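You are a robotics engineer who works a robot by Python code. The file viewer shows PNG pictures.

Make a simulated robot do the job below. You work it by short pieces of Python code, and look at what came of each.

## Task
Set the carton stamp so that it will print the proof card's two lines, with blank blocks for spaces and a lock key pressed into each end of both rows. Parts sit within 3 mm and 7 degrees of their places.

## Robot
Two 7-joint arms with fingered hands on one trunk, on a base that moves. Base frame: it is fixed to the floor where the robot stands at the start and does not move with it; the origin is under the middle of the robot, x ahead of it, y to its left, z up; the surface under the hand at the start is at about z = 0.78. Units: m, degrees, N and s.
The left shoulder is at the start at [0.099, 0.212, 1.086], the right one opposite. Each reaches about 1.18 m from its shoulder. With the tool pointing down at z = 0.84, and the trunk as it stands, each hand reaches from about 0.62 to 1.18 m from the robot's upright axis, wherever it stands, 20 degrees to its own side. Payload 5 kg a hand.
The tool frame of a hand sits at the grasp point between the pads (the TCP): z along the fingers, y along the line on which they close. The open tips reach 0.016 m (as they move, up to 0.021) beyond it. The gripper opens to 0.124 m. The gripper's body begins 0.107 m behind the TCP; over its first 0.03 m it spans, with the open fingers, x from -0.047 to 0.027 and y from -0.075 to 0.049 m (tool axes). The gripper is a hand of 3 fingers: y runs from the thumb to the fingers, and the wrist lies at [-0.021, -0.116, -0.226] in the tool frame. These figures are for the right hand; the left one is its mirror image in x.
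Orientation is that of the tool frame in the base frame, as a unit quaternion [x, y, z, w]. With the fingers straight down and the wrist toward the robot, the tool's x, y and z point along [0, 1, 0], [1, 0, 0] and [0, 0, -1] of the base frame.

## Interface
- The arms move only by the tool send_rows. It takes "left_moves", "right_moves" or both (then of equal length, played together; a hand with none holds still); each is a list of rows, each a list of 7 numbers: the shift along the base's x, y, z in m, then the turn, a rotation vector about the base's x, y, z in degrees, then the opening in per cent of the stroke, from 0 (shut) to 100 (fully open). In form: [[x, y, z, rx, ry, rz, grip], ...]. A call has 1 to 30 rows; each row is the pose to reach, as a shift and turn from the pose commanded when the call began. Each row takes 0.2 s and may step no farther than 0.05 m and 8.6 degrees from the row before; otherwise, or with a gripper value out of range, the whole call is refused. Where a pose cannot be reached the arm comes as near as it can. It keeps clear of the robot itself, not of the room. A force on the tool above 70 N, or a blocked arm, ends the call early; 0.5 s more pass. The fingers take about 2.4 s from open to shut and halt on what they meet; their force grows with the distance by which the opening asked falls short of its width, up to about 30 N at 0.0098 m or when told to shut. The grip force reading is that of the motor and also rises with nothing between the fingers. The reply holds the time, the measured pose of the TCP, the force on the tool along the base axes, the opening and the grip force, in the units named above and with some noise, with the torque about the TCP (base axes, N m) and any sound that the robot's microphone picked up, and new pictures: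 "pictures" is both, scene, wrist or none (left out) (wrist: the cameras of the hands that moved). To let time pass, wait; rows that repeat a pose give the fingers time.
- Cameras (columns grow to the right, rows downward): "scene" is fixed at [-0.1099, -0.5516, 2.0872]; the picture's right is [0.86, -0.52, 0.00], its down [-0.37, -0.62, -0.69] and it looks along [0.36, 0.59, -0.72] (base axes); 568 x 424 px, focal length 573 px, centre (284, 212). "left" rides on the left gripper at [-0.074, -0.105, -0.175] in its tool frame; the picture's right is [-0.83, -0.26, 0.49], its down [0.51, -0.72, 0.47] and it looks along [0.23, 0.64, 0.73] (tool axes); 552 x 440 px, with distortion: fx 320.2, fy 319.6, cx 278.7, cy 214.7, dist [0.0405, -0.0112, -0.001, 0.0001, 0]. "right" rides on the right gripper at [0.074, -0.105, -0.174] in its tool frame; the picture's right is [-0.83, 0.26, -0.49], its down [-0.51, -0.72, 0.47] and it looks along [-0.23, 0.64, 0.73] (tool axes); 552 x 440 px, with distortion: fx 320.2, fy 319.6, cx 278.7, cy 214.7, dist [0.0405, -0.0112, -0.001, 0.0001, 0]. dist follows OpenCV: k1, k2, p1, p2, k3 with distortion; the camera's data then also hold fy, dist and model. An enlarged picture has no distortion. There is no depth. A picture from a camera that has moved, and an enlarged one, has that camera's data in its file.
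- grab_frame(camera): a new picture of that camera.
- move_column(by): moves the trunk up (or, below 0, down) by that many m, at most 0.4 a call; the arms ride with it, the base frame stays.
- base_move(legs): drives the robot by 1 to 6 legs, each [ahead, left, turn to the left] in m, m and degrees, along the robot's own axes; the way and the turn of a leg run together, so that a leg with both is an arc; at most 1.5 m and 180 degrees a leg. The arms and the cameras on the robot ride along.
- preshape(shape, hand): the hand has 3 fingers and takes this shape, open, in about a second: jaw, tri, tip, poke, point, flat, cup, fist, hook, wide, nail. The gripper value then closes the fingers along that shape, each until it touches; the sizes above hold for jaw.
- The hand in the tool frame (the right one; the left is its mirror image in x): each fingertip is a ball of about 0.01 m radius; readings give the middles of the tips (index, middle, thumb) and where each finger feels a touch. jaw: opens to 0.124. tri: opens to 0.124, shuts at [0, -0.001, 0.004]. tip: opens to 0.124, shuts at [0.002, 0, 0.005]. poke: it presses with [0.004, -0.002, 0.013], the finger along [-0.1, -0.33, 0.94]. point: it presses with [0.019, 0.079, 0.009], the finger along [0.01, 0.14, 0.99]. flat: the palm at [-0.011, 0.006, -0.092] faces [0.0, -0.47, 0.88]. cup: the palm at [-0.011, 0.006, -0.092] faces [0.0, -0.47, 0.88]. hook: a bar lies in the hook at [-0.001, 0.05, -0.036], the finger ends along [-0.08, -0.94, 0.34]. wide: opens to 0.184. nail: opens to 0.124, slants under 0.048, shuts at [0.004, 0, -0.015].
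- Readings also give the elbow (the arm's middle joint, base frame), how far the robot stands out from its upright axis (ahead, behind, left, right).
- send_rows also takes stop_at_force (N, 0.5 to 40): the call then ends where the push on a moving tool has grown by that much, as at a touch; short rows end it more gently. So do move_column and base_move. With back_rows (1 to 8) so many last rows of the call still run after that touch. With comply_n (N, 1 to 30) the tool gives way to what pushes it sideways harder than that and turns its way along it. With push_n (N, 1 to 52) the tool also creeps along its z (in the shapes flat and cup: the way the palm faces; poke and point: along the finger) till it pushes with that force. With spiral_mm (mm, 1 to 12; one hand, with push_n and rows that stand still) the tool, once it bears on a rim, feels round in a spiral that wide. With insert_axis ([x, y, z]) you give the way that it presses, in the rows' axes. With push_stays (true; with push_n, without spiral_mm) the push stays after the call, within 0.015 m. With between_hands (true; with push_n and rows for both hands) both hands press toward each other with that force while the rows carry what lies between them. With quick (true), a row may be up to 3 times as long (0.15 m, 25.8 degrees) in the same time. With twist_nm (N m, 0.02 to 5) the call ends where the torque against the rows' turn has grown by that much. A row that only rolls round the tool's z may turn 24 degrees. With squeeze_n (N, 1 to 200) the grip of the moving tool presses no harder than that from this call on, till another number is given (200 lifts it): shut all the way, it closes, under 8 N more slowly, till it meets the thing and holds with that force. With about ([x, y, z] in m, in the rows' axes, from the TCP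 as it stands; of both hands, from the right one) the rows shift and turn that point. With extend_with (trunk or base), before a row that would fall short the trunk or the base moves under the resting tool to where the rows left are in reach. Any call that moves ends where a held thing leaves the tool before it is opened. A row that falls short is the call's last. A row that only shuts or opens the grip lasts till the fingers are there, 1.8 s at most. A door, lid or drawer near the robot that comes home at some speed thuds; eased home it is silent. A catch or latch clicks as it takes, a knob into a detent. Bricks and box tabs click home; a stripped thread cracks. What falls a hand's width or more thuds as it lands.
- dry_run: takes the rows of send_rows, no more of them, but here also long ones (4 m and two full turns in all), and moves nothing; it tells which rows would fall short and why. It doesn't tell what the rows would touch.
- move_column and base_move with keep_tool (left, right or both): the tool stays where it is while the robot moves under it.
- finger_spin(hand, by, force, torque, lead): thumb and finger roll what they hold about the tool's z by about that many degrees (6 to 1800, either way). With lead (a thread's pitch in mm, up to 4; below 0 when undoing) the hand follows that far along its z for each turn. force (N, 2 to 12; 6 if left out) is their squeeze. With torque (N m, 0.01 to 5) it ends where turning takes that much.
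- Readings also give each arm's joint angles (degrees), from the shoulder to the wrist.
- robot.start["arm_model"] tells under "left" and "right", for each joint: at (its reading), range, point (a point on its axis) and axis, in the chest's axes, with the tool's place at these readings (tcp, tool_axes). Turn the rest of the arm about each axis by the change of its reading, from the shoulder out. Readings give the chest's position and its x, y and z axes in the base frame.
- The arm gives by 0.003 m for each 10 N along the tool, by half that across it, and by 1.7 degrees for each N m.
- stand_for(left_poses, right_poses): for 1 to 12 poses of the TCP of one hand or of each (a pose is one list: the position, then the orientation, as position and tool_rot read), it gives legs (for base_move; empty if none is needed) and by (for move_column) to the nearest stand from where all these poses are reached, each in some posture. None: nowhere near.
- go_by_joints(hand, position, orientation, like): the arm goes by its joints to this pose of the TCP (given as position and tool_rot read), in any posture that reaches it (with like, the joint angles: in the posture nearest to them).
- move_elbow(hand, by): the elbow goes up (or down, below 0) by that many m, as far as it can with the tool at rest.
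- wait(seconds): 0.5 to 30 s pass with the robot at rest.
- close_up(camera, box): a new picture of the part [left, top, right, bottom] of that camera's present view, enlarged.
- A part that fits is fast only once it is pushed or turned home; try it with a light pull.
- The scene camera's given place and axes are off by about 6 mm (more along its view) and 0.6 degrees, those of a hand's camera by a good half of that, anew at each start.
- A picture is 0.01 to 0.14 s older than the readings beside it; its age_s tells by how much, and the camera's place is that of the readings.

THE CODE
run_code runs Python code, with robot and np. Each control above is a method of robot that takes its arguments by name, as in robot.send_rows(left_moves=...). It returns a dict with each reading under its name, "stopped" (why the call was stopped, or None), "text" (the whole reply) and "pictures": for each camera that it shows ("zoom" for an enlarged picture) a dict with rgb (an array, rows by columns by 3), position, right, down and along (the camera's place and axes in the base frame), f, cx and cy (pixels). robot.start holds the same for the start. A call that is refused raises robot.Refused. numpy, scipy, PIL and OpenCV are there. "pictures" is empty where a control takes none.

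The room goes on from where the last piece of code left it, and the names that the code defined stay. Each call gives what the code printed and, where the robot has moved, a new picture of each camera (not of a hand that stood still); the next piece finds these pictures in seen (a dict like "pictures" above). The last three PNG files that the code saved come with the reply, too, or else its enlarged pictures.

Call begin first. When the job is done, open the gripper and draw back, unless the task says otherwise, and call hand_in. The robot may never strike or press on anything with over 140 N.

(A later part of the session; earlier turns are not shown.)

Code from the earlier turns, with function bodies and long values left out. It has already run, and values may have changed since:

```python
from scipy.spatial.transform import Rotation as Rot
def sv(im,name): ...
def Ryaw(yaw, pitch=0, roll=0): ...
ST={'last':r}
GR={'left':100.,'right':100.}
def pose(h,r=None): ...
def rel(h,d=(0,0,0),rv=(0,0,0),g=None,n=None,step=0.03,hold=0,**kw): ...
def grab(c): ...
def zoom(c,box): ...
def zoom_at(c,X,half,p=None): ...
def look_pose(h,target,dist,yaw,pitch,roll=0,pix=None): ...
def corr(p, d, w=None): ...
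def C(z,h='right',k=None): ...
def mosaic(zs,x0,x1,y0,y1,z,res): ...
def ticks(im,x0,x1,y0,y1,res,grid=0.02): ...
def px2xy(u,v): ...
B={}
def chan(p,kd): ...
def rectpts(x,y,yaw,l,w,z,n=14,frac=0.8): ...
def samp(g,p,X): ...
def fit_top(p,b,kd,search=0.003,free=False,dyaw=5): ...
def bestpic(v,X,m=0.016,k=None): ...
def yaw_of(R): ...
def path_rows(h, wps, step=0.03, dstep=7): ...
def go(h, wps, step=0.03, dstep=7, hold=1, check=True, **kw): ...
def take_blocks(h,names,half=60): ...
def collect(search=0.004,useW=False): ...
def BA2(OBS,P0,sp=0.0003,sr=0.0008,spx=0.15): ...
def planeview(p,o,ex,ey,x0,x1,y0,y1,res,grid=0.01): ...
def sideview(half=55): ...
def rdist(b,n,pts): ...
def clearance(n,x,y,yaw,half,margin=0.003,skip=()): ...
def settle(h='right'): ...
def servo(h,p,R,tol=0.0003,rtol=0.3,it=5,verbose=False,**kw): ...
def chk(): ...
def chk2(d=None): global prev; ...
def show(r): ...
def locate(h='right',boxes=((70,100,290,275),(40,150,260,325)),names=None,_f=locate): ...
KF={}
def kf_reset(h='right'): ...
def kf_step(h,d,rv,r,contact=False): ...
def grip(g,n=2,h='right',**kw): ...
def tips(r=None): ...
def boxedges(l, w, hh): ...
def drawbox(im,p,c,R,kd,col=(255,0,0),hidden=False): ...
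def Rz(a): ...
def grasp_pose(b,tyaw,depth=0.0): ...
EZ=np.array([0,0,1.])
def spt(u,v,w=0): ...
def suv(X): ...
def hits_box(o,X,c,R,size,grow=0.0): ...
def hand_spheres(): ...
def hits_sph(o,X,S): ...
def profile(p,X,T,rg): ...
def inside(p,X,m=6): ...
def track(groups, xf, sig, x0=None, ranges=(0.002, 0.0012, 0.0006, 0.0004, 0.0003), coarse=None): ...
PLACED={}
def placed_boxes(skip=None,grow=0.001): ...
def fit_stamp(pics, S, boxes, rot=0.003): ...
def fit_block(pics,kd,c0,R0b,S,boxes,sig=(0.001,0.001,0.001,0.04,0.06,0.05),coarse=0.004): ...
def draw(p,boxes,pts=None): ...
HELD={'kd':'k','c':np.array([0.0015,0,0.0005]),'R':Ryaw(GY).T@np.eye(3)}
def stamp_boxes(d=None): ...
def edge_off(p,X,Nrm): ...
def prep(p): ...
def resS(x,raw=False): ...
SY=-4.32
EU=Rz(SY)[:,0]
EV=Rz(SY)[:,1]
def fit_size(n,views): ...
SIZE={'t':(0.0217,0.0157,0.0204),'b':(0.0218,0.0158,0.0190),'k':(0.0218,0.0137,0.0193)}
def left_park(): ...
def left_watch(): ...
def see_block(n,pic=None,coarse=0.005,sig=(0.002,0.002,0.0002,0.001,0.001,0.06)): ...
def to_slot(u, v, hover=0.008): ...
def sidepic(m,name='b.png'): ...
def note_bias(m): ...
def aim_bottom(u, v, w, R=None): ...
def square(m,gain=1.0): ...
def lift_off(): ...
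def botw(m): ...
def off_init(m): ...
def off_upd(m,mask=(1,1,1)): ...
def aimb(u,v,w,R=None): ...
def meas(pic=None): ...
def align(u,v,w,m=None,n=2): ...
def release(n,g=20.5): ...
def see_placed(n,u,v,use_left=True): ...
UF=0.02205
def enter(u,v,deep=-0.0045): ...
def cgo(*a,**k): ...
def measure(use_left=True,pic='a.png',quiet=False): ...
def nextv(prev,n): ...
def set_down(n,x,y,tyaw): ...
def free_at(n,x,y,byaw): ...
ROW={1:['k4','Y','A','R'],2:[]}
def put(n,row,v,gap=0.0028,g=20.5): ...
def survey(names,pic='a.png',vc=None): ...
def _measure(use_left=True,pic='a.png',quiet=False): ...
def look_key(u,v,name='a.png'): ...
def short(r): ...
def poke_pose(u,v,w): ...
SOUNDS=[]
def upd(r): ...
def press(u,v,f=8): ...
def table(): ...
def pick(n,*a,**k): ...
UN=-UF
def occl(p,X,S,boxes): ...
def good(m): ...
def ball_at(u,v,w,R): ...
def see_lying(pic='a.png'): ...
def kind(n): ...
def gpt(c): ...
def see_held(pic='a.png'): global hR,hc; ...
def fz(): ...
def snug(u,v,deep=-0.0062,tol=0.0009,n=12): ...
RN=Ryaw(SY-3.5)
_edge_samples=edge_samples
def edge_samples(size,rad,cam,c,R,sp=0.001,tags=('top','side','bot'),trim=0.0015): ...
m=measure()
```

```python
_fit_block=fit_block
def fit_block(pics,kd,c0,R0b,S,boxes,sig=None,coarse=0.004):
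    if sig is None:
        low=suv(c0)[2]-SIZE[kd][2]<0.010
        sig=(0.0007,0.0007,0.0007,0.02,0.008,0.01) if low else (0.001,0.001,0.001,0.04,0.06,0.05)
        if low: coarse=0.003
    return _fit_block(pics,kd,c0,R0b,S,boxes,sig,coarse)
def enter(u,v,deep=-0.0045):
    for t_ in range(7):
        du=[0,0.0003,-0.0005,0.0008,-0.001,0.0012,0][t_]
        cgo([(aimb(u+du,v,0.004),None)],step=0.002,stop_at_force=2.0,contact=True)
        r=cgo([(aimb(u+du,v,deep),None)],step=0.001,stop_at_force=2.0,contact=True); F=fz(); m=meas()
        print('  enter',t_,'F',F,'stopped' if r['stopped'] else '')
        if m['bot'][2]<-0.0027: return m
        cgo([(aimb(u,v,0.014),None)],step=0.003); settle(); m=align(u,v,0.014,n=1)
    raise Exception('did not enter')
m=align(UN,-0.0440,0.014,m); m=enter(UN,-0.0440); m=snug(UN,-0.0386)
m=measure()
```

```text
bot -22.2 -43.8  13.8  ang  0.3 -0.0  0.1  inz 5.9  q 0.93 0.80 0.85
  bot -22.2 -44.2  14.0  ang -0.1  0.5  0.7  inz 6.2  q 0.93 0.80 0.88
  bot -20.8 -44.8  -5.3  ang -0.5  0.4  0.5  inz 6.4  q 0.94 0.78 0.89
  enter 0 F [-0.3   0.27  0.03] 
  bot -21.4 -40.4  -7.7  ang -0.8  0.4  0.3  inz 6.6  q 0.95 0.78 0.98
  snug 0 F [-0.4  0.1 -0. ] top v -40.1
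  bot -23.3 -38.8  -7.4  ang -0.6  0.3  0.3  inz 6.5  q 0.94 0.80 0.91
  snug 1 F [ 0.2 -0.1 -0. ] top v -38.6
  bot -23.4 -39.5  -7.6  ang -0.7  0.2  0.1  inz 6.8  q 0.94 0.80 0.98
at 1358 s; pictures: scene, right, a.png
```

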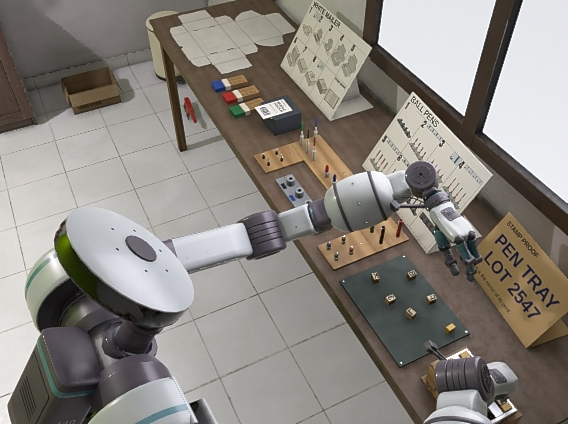

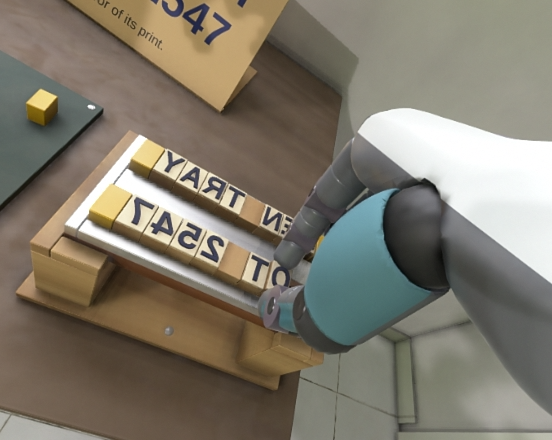

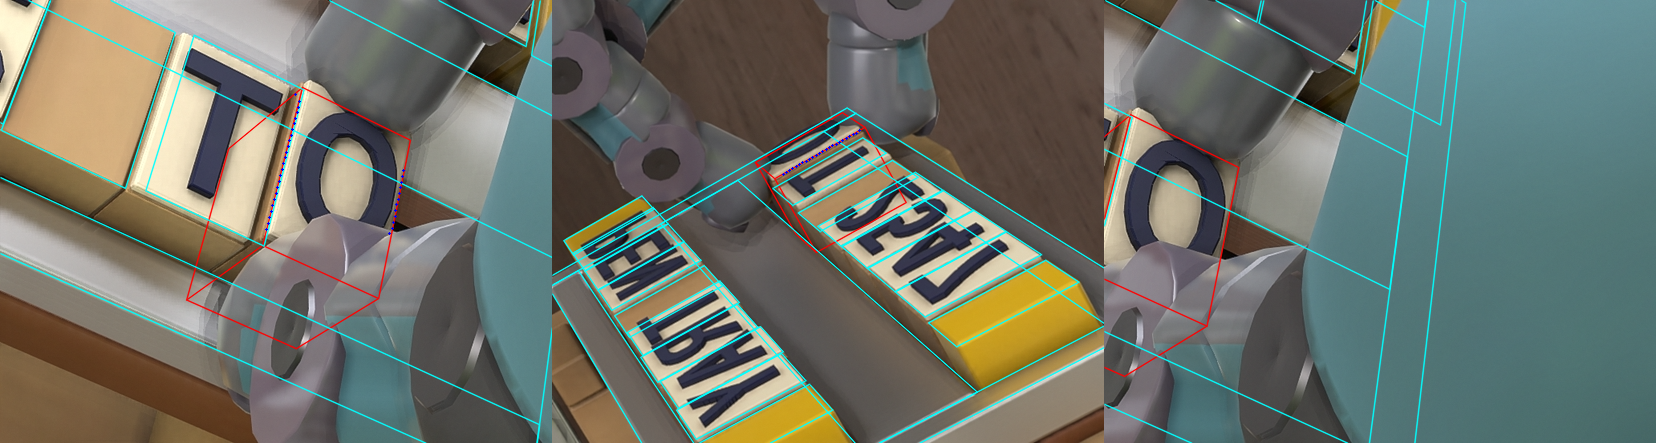

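```python
release('O',19.5); PLACED['O']={'uvw':(UN,-0.0395,0.0104)}; PLACED['T2']['uvw']=(UN,-0.023,0.0104); ROW[2].append('O'); survey(ROW[2]);
left_park(); pick('L',B['L']['yaw'])
vL=min(PLACED['O']['uvw'][1]-0.016-0.0035,-0.0595)
to_slot(UN,vL,0.015); left_watch(); settle()
m=align(UN,vL,0.014); m=measure(pic='b.png')
```

```text
survey q0.96 k2 -22.3 72.6 a0.9 g0.3|7 -22.0 57.3 a-0.2 g1.0|4 -22.3 41.4 a-0.8 g0.8|5 -22.1 25.3 a-0.9 g0.9|2 -22.0 9.2 a-0.6 g0.8|b2 -22.2 -6.7 a-0.7 g0.7|T2 -22.5 -22.8 a-0.1 g1.0|O -22.5 -40.1 a0.6 g1.0|
L seen [0.6129 0.0284 0.8083] -81.0 0.99
 tries 6 e [ 0.7  1.1 -0.3] q 1.0
 lifted 0.0198 0.0192 12.4 [[0.0018, 0.011, 0.005], None, [0.0001, -0.0113, 0.004]] None
left elbow [0.3455, 0.3549, 0.951] [0.0, 0.1, -0.7]
  bot -22.7 -59.5  15.6  ang -0.4  1.1 -3.5  inz 4.2  q 0.89 0.75 0.83
  bot -21.7 -60.1  11.9  ang  0.1 -1.6  2.9  inz 4.1  q 0.89 0.79 0.99
  bot -21.7 -60.2  13.9  ang -0.0 -0.3  0.4  inz 5.5  q 0.88 0.80 0.99
  bot -21.7 -60.2  13.9  ang  0.0 -0.4  0.4  inz 5.5  q 0.87 0.82 0.98
at 1398 s; pictures: scene, right, left, a.png, b.png
```

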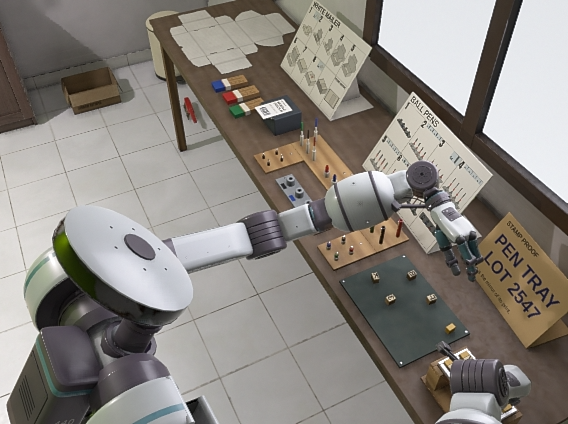

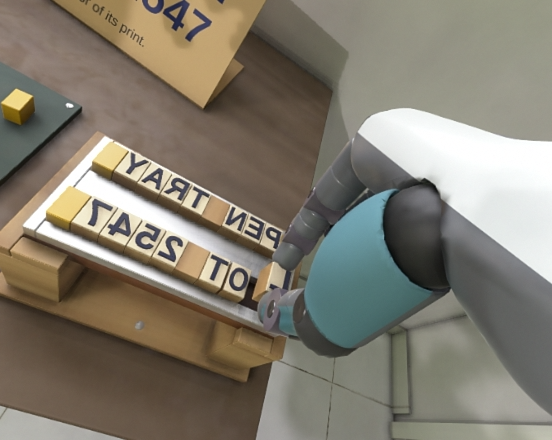

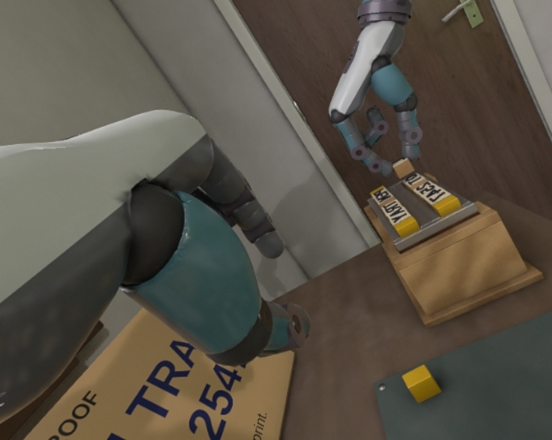

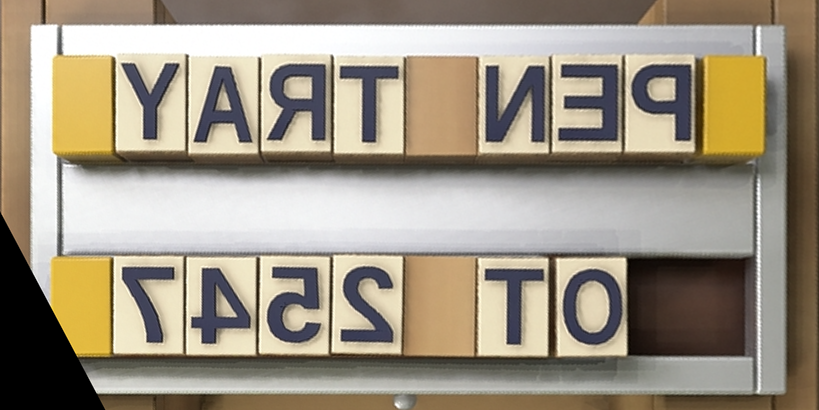

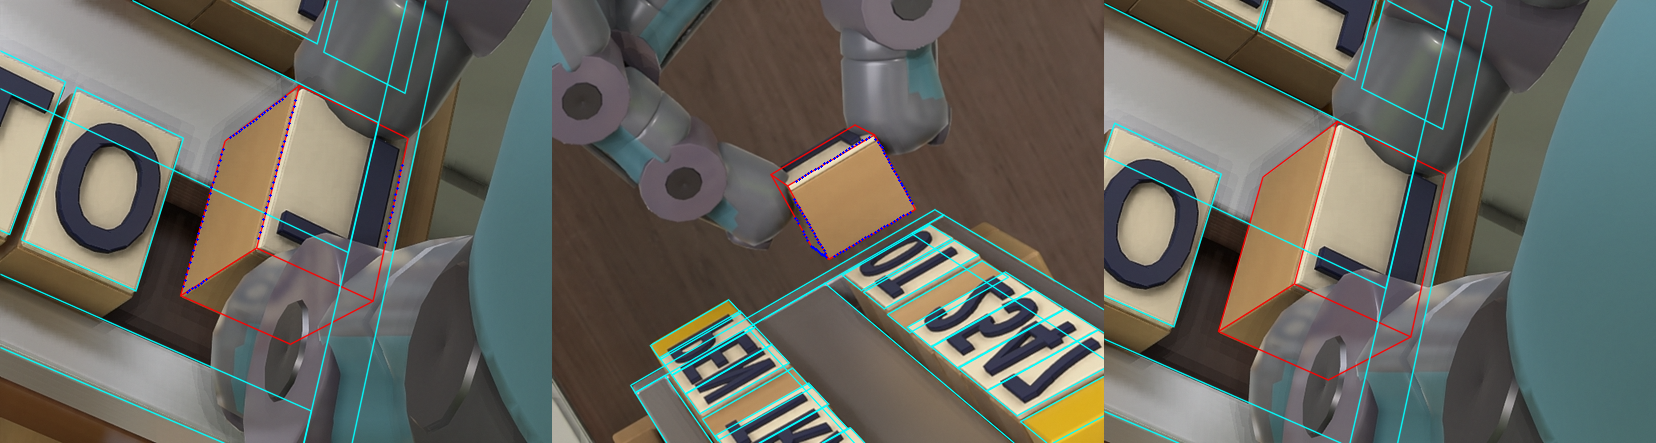

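```python
m=enter(UN,vL); m=snug(UN,-0.0543)
release('L',19.5); PLACED['L']={'uvw':(UN,-0.0555,0.0104)}; PLACED['O']['uvw']=(UN,-0.0390,0.0104); ROW[2].append('L'); survey(ROW[2]); print(SOUNDS)
```

```text
bot -21.5 -60.0  -6.6  ang -0.1 -0.2  0.4  inz 6.9  q 0.88 0.60 0.88
  enter 0 F [ 0.04  0.06 -0.11] 
  bot -20.7 -54.6  -8.2  ang  0.2 -0.1  0.4  inz 6.0  q 0.94 0.65 0.97
  snug 0 F [-0.1  0.2  0.2] top v -54.7
survey q0.96 k2 -22.4 72.6 a-0.3 g0.6|7 -22.0 57.3 a-0.2 g1.0|4 -22.2 41.4 a-0.3 g0.9|5 -22.1 25.3 a-0.3 g0.9|2 -22.0 9.2 a-0.4 g0.9|b2 -22.3 -6.7 a-0.9 g0.7|T2 -22.4 -22.6 a-0.4 g0.9|O -22.3 -38.8 a-0.3 g1.0|L -22.4 -55.6 a0.2 g1.0|
[(714.8, 'heard: snap')]
at 1413 s; pictures: scene, right, a.png
```

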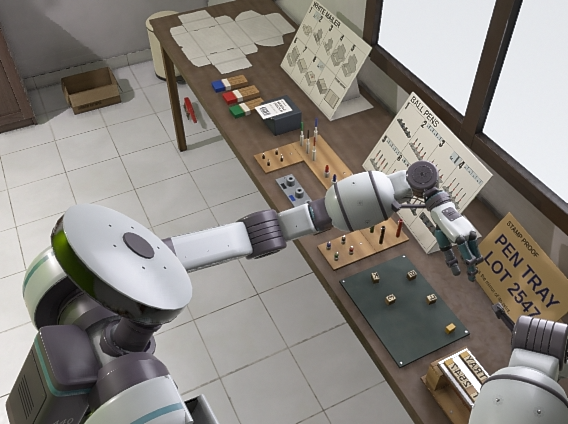

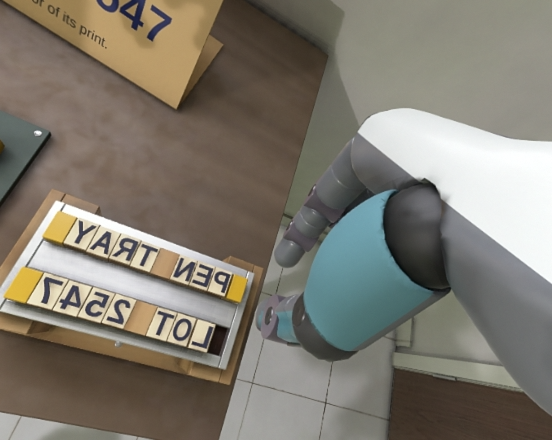

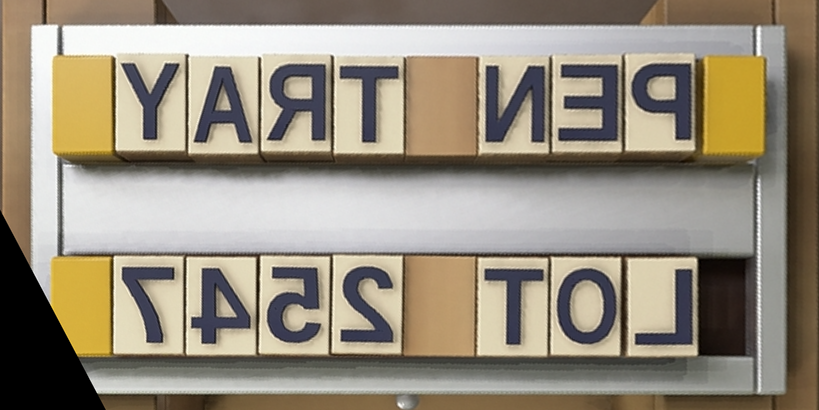

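```python
left_park(); pick('k1',B['k1']['yaw'])
to_slot(UN,-0.075,0.015); left_watch(); settle()
m=align(UN,-0.075,0.014)
cgo([(aimb(UN,-0.075,0.0035),None)],step=0.002,stop_at_force=2,contact=True); settle(); m=meas(); off_upd(m)
cgo([(aimb(UN,-0.0707,0.003),None)],step=0.001,stop_at_force=2,contact=True); print(fz()); m=measure()
```

```text
k1 seen [ 0.6732 -0.0599  0.8073] 1.2 0.94
 tries 10 e [-0.9  0.5  0.2] q 0.9
 lifted 0.0161 0.0161 11.6 [[0.0021, 0.0096, 0.0054], None, [-0.0002, -0.0123, 0.003]] None
left elbow [0.3443, 0.3539, 0.9511] [0.1, 0.4, 0.2]
  bot -24.1 -75.4  14.9  ang  1.1  1.4  0.4  inz 3.6  q 0.87 0.81 0.87
  bot -22.1 -74.4  14.8  ang  0.3  0.1  0.6  inz 3.4  q 0.86 0.79 0.89
  bot -22.5 -75.3  14.7  ang  0.6  0.1  0.4  inz 3.1  q 0.89 0.80 0.93
  bot -20.0 -72.7   3.4  ang  1.3  0.1  0.5  inz 4.2  q 0.88 0.67 0.78
[-0.21 -0.29  0.12]
  bot -21.4 -70.0   3.4  ang  1.0  0.1  0.5  inz 3.7  q 0.87 0.70 0.73
at 1460 s; pictures: scene, right, a.png
```

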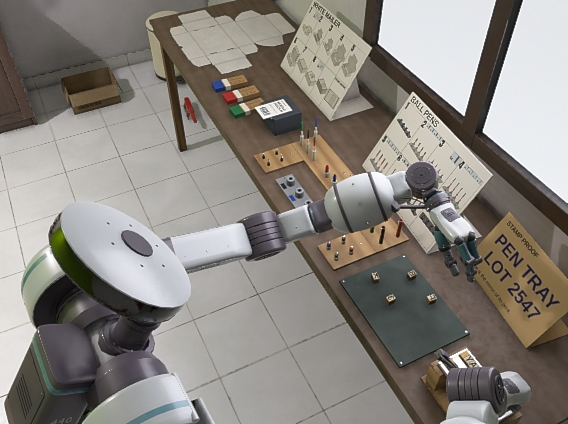

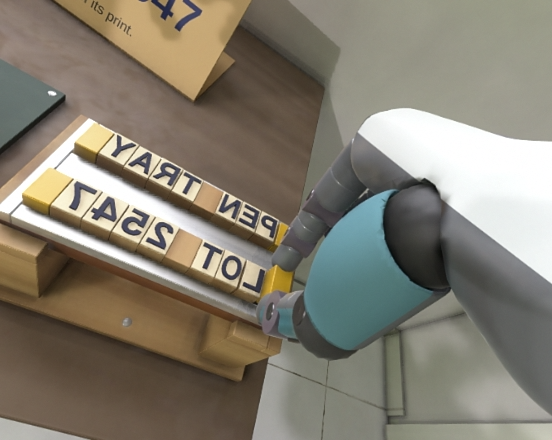

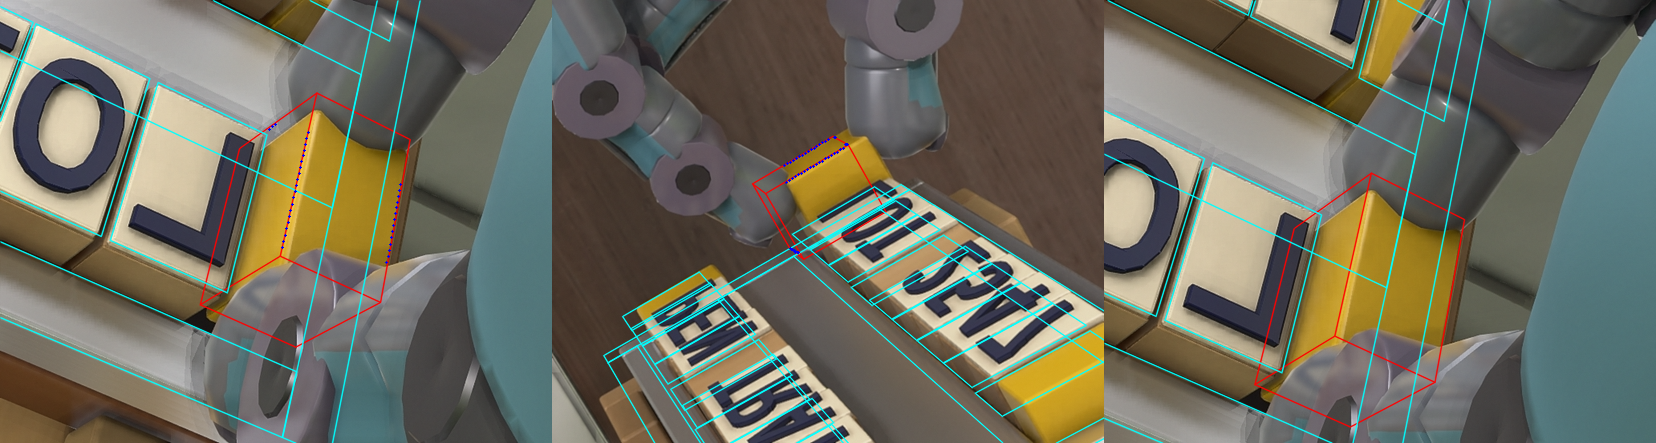

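```python
_fit_stamp=fit_stamp
LC={}
def fit_stamp(pics,S,boxes,rot=0.003):
    if rot!=0.005: return _fit_stamp(pics,S,boxes,rot)
    key=tuple(np.round(pics[0]['position'],4)); 
    if key not in LC:
        best=None
        for du in (0,-0.003,0.003,-0.006,0.006):
            pp=[dict(p,position=np.array(p['position'])+EU*du) for p in pics]
            out,_,_,q=_fit_stamp(pp,S,boxes,rot); print('   left start',du,round(q,2),np.round(suv(out[0]['position'])*1000,1),np.round(out[0]['along'],4))
            if best is None or q>best[0]: best=(q,out[0])
        LC[key]=best
    q,o=LC[key]
    return [dict(p,position=o['position'],right=o['right'],down=o['down'],along=o['along']) for p in pics],None,None,q
HELD['c']=np.array([0.002,0.0022,0.0034])
m=measure(); m=measure()
```

```text
left start 0 0.65 [ 39.3 409.7 165.7] [ 0.1704 -0.9604 -0.2206]
   left start -0.003 0.86 [ 41.6 408.8 164.9] [ 0.173  -0.9604 -0.2186]
   left start 0.003 0.8 [ 43.2 409.5 165.5] [ 0.1705 -0.9604 -0.2204]
   left start -0.006 0.82 [ 41.3 408.9 165.1] [ 0.1734 -0.9603 -0.2185]
   left start 0.006 0.43 [ 48.9 408.6 164.7] [ 0.1665 -0.9614 -0.2191]
  bot -22.5 -69.9   3.3  ang  0.9  0.2  0.4  inz 3.6  q 0.88 0.86 0.86
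  bot -22.6 -70.3   3.2  ang  0.7  0.3  0.4  inz 3.9  q 0.85 0.86 0.96
at 1460 s; pictures: a.png
```

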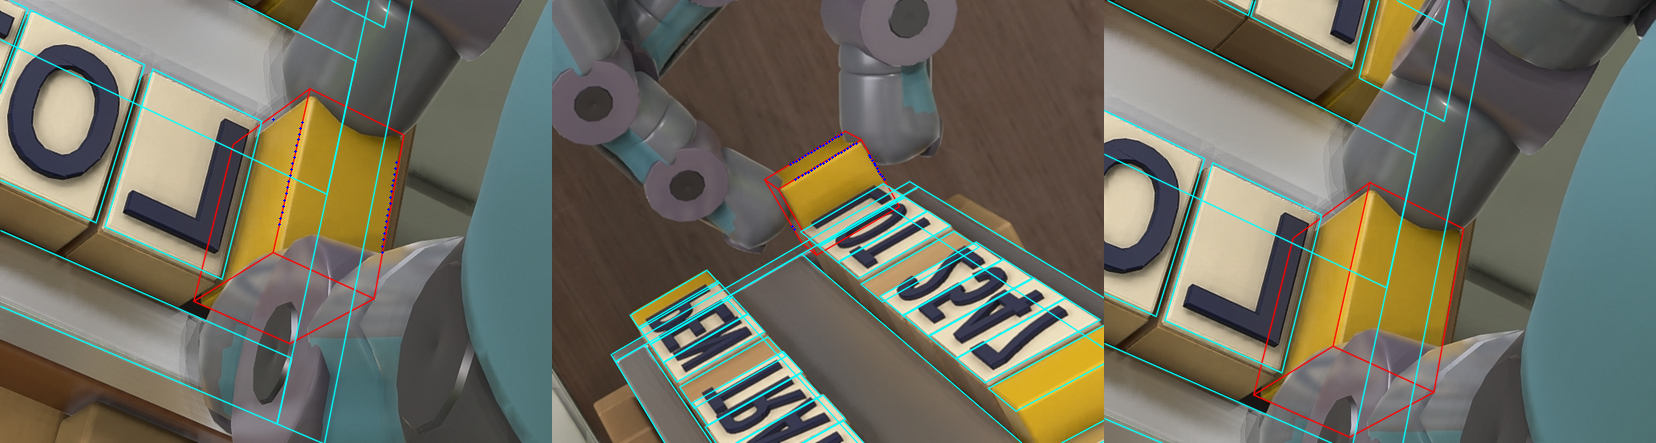

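```python
HELD['ov']=1.0; off_upd(m)
for t_ in range(6):
    r=cgo([(aimb(UN,-0.0705,-0.0052),None)],step=0.001,stop_at_force=2.0,contact=True); F=Rz(SY).T@fz(); m=meas(); print('F',F.round(1))
    if m['bot'][2]<-0.0027: break
    cgo([(aimb(UN,-0.0707,0.003),None)],step=0.002,contact=True); settle(); m=meas(); off_upd(m)
m=measure()
```

```text
bot -20.9 -72.1  -5.6  ang  0.9  0.2  0.3  inz 3.2  q 0.92 0.86 0.76
F [ 0.2  0.2 -0.1]
  bot -20.9 -71.1  -5.3  ang  0.9  0.2  0.3  inz 2.8  q 0.92 0.86 1.00
at 1463 s; pictures: scene, right, a.png
```

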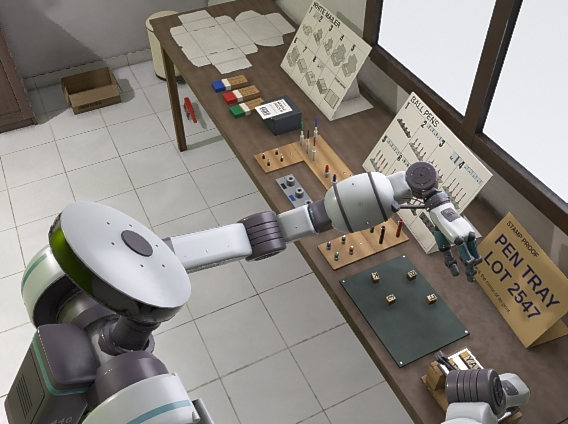

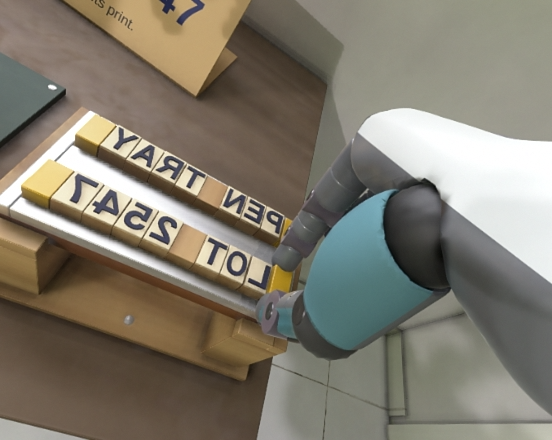

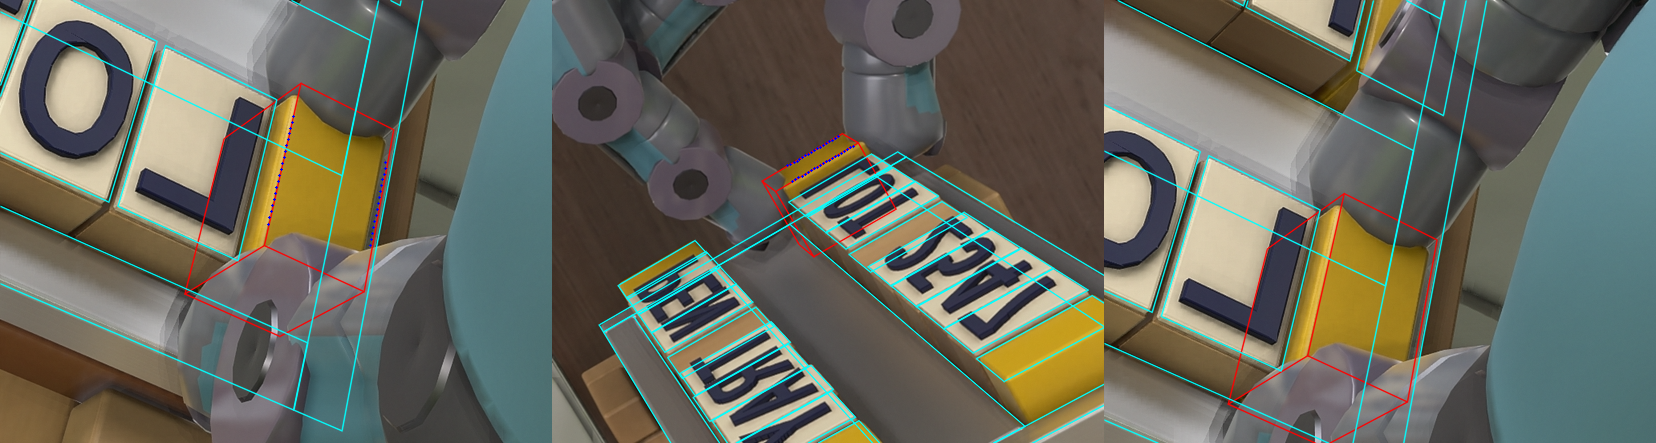

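```python
release('k1',19.5); PLACED['k1']={'uvw':(UN,-0.0712,0.0093)}; ROW[2].append('k1'); survey(ROW[2],'b.png'); print(SOUNDS)
cgo([(spt(UN,-0.072,0.08),Ryaw(SY))])
r=upd(robot.preshape(shape='poke',hand='right')); GR['right']=0; rel('right',n=3); kf_reset()
i1=press(UN+0.0005,-0.0735,f=10); print(SOUNDS)
sv(i1,'a.png')
```

```text
survey q0.96 k2 -22.4 72.5 a0.7 g0.4|7 -22.1 57.3 a-0.2 g1.0|4 -22.3 41.4 a-0.6 g0.9|5 -22.1 25.3 a-0.1 g0.9|2 -22.0 9.2 a-0.5 g0.9|b2 -22.2 -6.8 a-0.7 g0.6|T2 -22.5 -22.6 a-0.3 g0.9|O -22.3 -38.8 a-0.6 g1.0|L -22.6 -55.3 a-0.4 g0.9|k1 -22.3 -70.9 a-0.8 g0.3|
[(714.8, 'heard: snap')]
  STOP stopped in row 10 (right hand): the force on the tool changed by as much as [0.4, -0.3, -0.1]
  suv [-24.4 -77.7  25.9] F [0.4, -0.3, -0.1] None tip [0.0048, -0.0003, 0.0026] touch None ['heard: snap', "stopped in row 10 (right hand): the force on the tool changed by as much as was asked; the commanded pose now lies on the row's line, as far along as the tool got"]
  suv [-24.4 -77.8  26. ] F [1.4, -0.6, 10.0] [0.66, -0.8, 9.34] tip [0.0044, 0.0012, 0.0039] touch [[0.0083, 0.0048, 0.0151], None, None] []
   left start 0 0.67 [ 37.8 410.3 166.8] [ 0.1715 -0.9603 -0.2201]
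   left start -0.003 0.84 [ 40.5 409.4 165.9] [ 0.1733 -0.9604 -0.218 ]
   left start 0.003 0.81 [ 42.4 410.2 166.2] [ 0.1707 -0.9605 -0.2198]
   left start -0.006 0.48 [ 35.3 408.3 165.1] [ 0.1636 -0.9622 -0.218 ]
   left start 0.006 0.75 [ 43.2 410.4 166.9] [ 0.1692 -0.9605 -0.221 ]
[(714.8, 'heard: snap'), (1479.5, 'heard: snap')]
at 1483 s; pictures: scene, right, b.png, a.png
```

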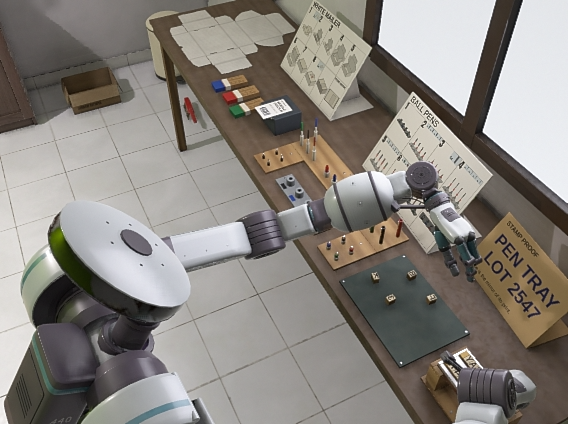

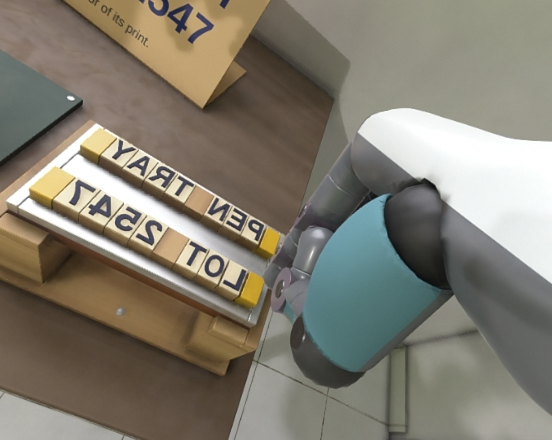

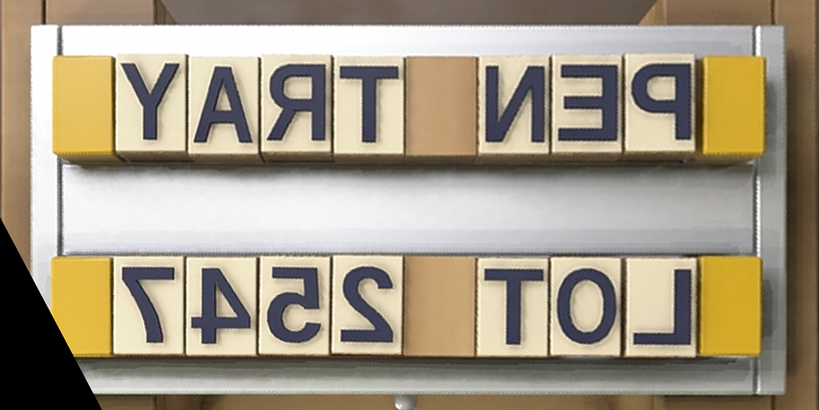

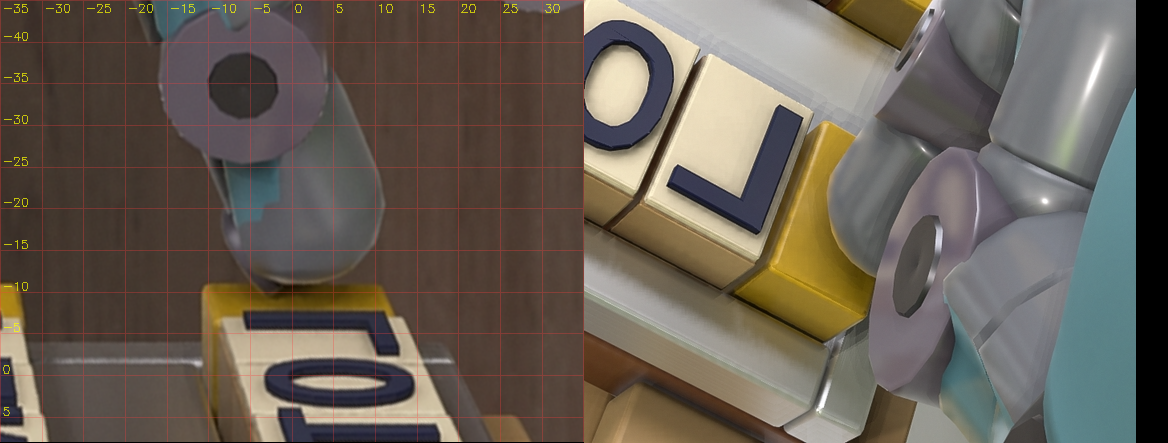

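```python
i1=press(UN+0.0005,0.0748,f=10); print(SOUNDS)
sv(i1,'a.png')
```

```text
STOP stopped in row 9 (right hand): the force on the tool changed by as much as  [-0.2, -1.3, 1.2]
  suv [-26.9  70.5  26.8] F [-0.2, -1.3, 1.2] None tip [0.0047, 0.002, 0.0047] touch [[0.0076, 0.0074, 0.0153], None, None] ['heard: snap', "stopped in row 9 (right hand): the force on the tool changed by as much as was asked; the commanded pose now lies on the row's line, as far along as the tool got"]
  suv [-25.9  70.8  25.8] F [-0.1, 0.5, 10.2] [-0.68, -1.45, 8.96] tip [0.005, 0.0003, 0.0039] touch [[0.0079, 0.0038, 0.0149], None, None] []
   left start 0 0.78 [ 41.  408.6 166.4] [ 0.1718 -0.9603 -0.2198]
   left start -0.003 0.81 [ 39.9 408.3 166.5] [ 0.174  -0.96   -0.2196]
   left start 0.003 0.7 [ 43.3 409.9 167.2] [ 0.1674 -0.9609 -0.2206]
   left start -0.006 0.51 [ 34.2 409.8 167.6] [ 0.1562 -0.9624 -0.2223]
   left start 0.006 0.68 [ 45.3 410.3 167.2] [ 0.1629 -0.9616 -0.2208]
[(714.8, 'heard: snap'), (1479.5, 'heard: snap'), (1489.2, 'heard: snap')]
at 1493 s; pictures: scene, right, a.png
```

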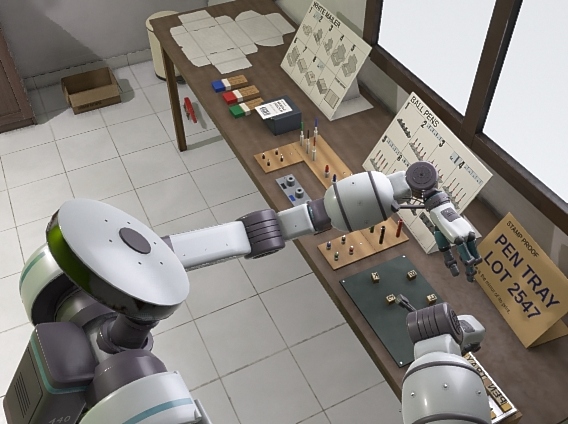

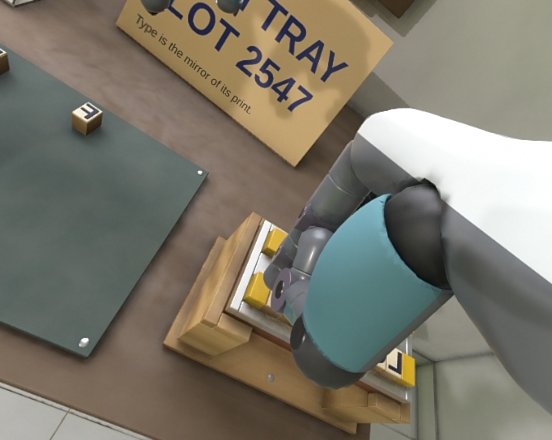

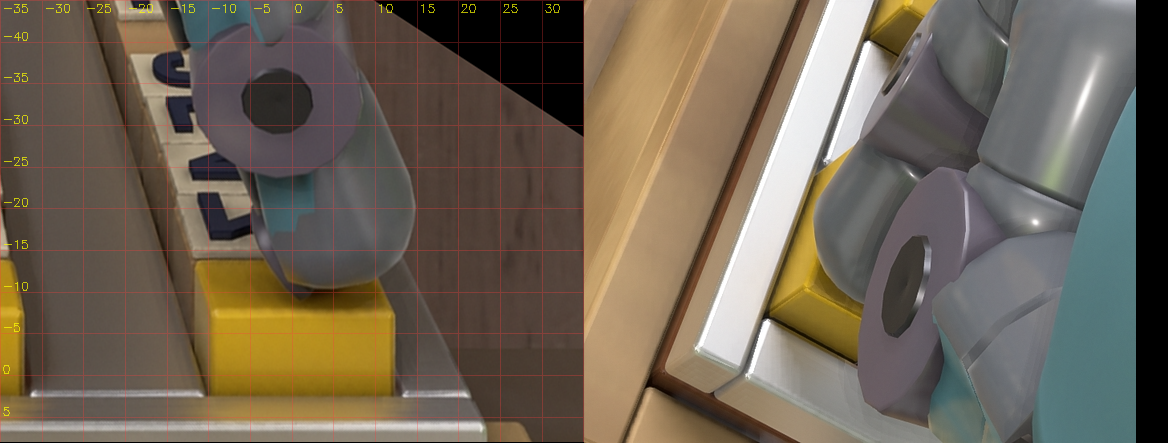

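```python
cgo([(spt(-0.02,0.03,0.10),Ryaw(SY))])
r=upd(robot.preshape(shape='tip',hand='right')); GR['right']=100; grip(30,n=2); kf_reset()
left_park()
zs=survey(ROW[1]+ROW[2],None,vc=-0.02)
top=planeview(zs[3],spt(0,0,0.0114),-EV,-EU,-0.09,0.09,-0.045,0.045,0.00022,0)
p,R=look_pose('right',spt(0,0,0.005),0.30,-25,-28,0,(150,215)); print(p)
cgo([(np.r_[p[:2],max(p[2],0.96)],R),(p,R)]); settle()
z=C(zoom_at('right',spt(0,0,0.005),125)); print(suv(z['position']))
(z,),_,_,q=fit_stamp([z],hand_spheres(),placed_boxes(grow=0.0015)); print(q)
side=[planeview(z,spt(u-0.011,0,0),-EV,-EZ,-0.09,0.09,-0.02,0.004,0.00022,0.005) for u in (UF,UN)]
sv(np.vstack([top,top[:,::-1]]+side),'a.png')
```

```text
survey q0.96 k4 22.7 72.5 a0.3 g0.4|Y 22.6 56.8 a-0.1 g0.8|A 22.0 40.8 a-0.1 g0.8|R 22.5 24.9 a-0.7 g0.5|T1 22.0 8.8 a-0.1 g0.8|b1 22.0 -7.1 a0.8 g0.4|N 22.1 -23.0 a0.0 g0.7|E 22.3 -39.0 a-0.2 g0.5|P 22.4 -55.2 a0.3 g0.9|k3 21.5 -71.6 a0.9 g0.5|k2 -22.2 72.2 a-0.8 g0.7|7 -21.9 56.9 a-0.7 g0.8|4 -22.2 41.0 a-0.4 g0.8|5 -22.2 25.0 a0.1 g0.8|2 -22.1 9.0 a-0.3 g1.0|b2 -22.3 -7.0 a-0.4 g0.6|T2 -22.4 -22.8 a-0.3 g0.9|O -22.3 -39.0 a-0.2 g1.0|L -22.4 -55.4 a-0.3 g0.9|k1 -22.2 -71.6 a-0.8 g0.4|
[ 0.4583 -0.2928  0.9336]
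[-0.2425  0.0597  0.1618]
0.45251396648044695
at 1507 s; pictures: scene, right, left, a.png
```

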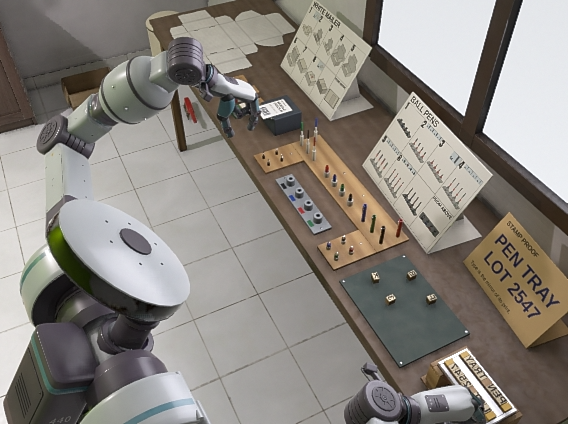

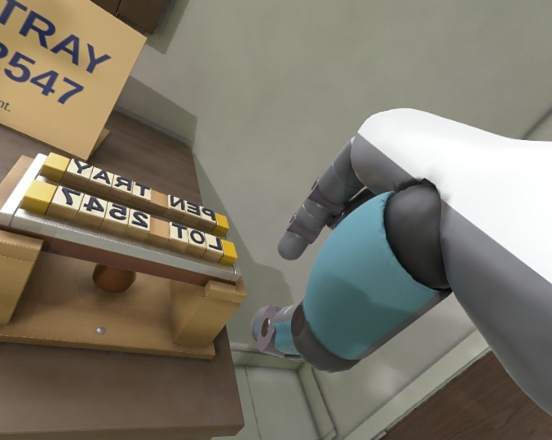

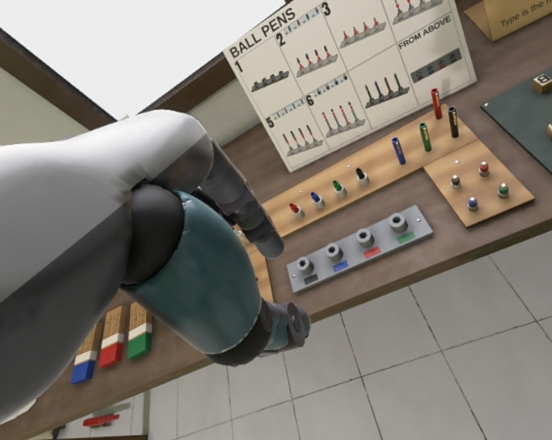

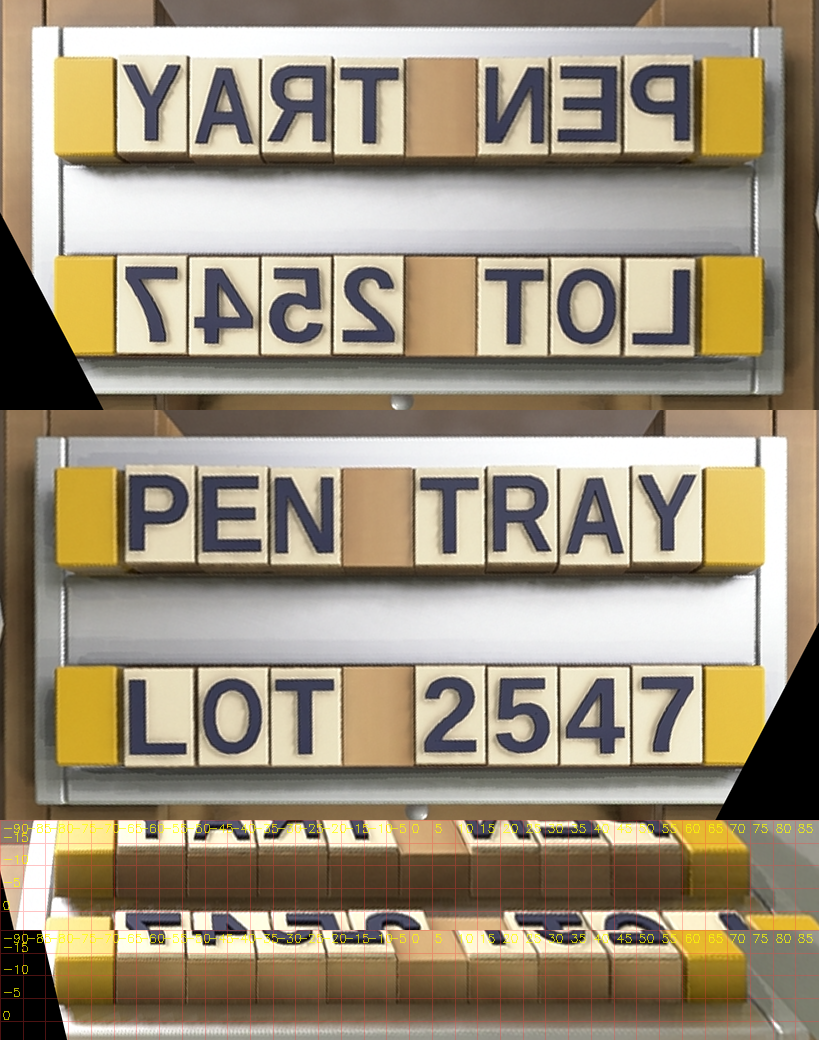

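```python
cgo([(KF['right']['p']+[-0.01,0,0.06],None),([0.44,-0.33,1.10],Ryaw(-10))])
upd(robot.preshape(shape='jaw',hand='right')); upd(robot.preshape(shape='jaw',hand='left'))
GR['right']=100; GR['left']=100; grip(100,n=2); r=rel('left',g=100,n=2); r=upd(robot.wait(seconds=2))
print(r['right_position'],r['right_width'],r['left_position'],r['left_width'],SOUNDS)
z=zoom('scene',[320,230,540,424]); sv(z['rgb'],'a.png')
```

```text
[0.4412, -0.3313, 1.1003] 0.1174 [0.4006, 0.5508, 1.1505] 0.1179 [(714.8, 'heard: snap'), (1479.5, 'heard: snap'), (1489.2, 'heard: snap')]
at 1515 s; pictures: scene, right, left, a.png
```

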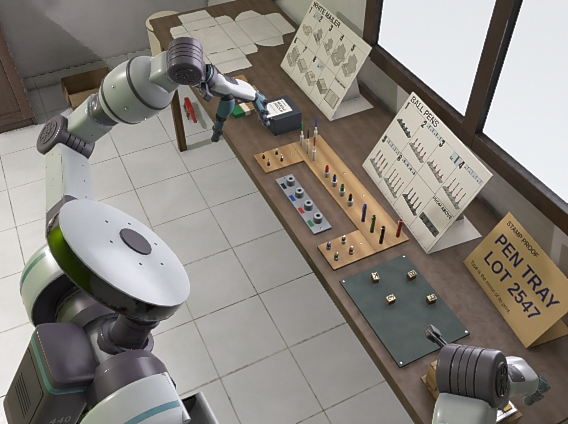

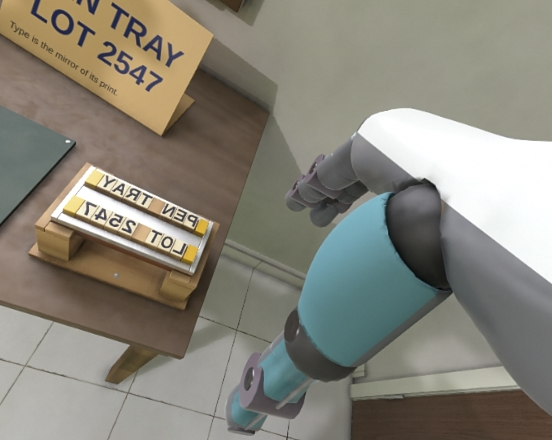

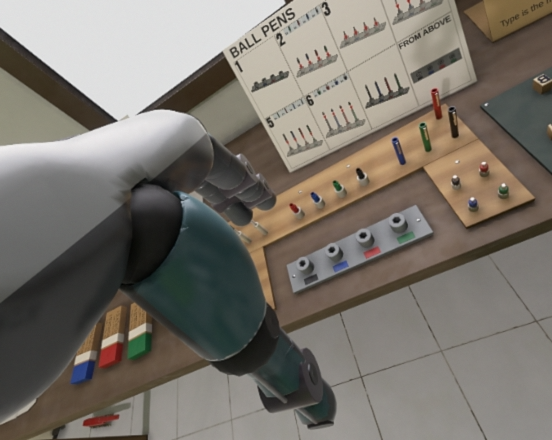

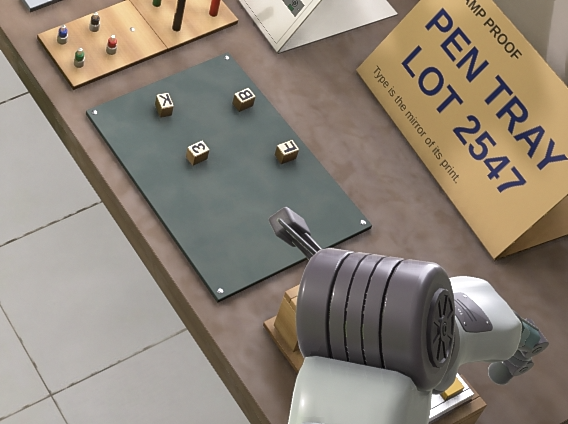

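Request:
hand_in()

```text
Handed in.
```

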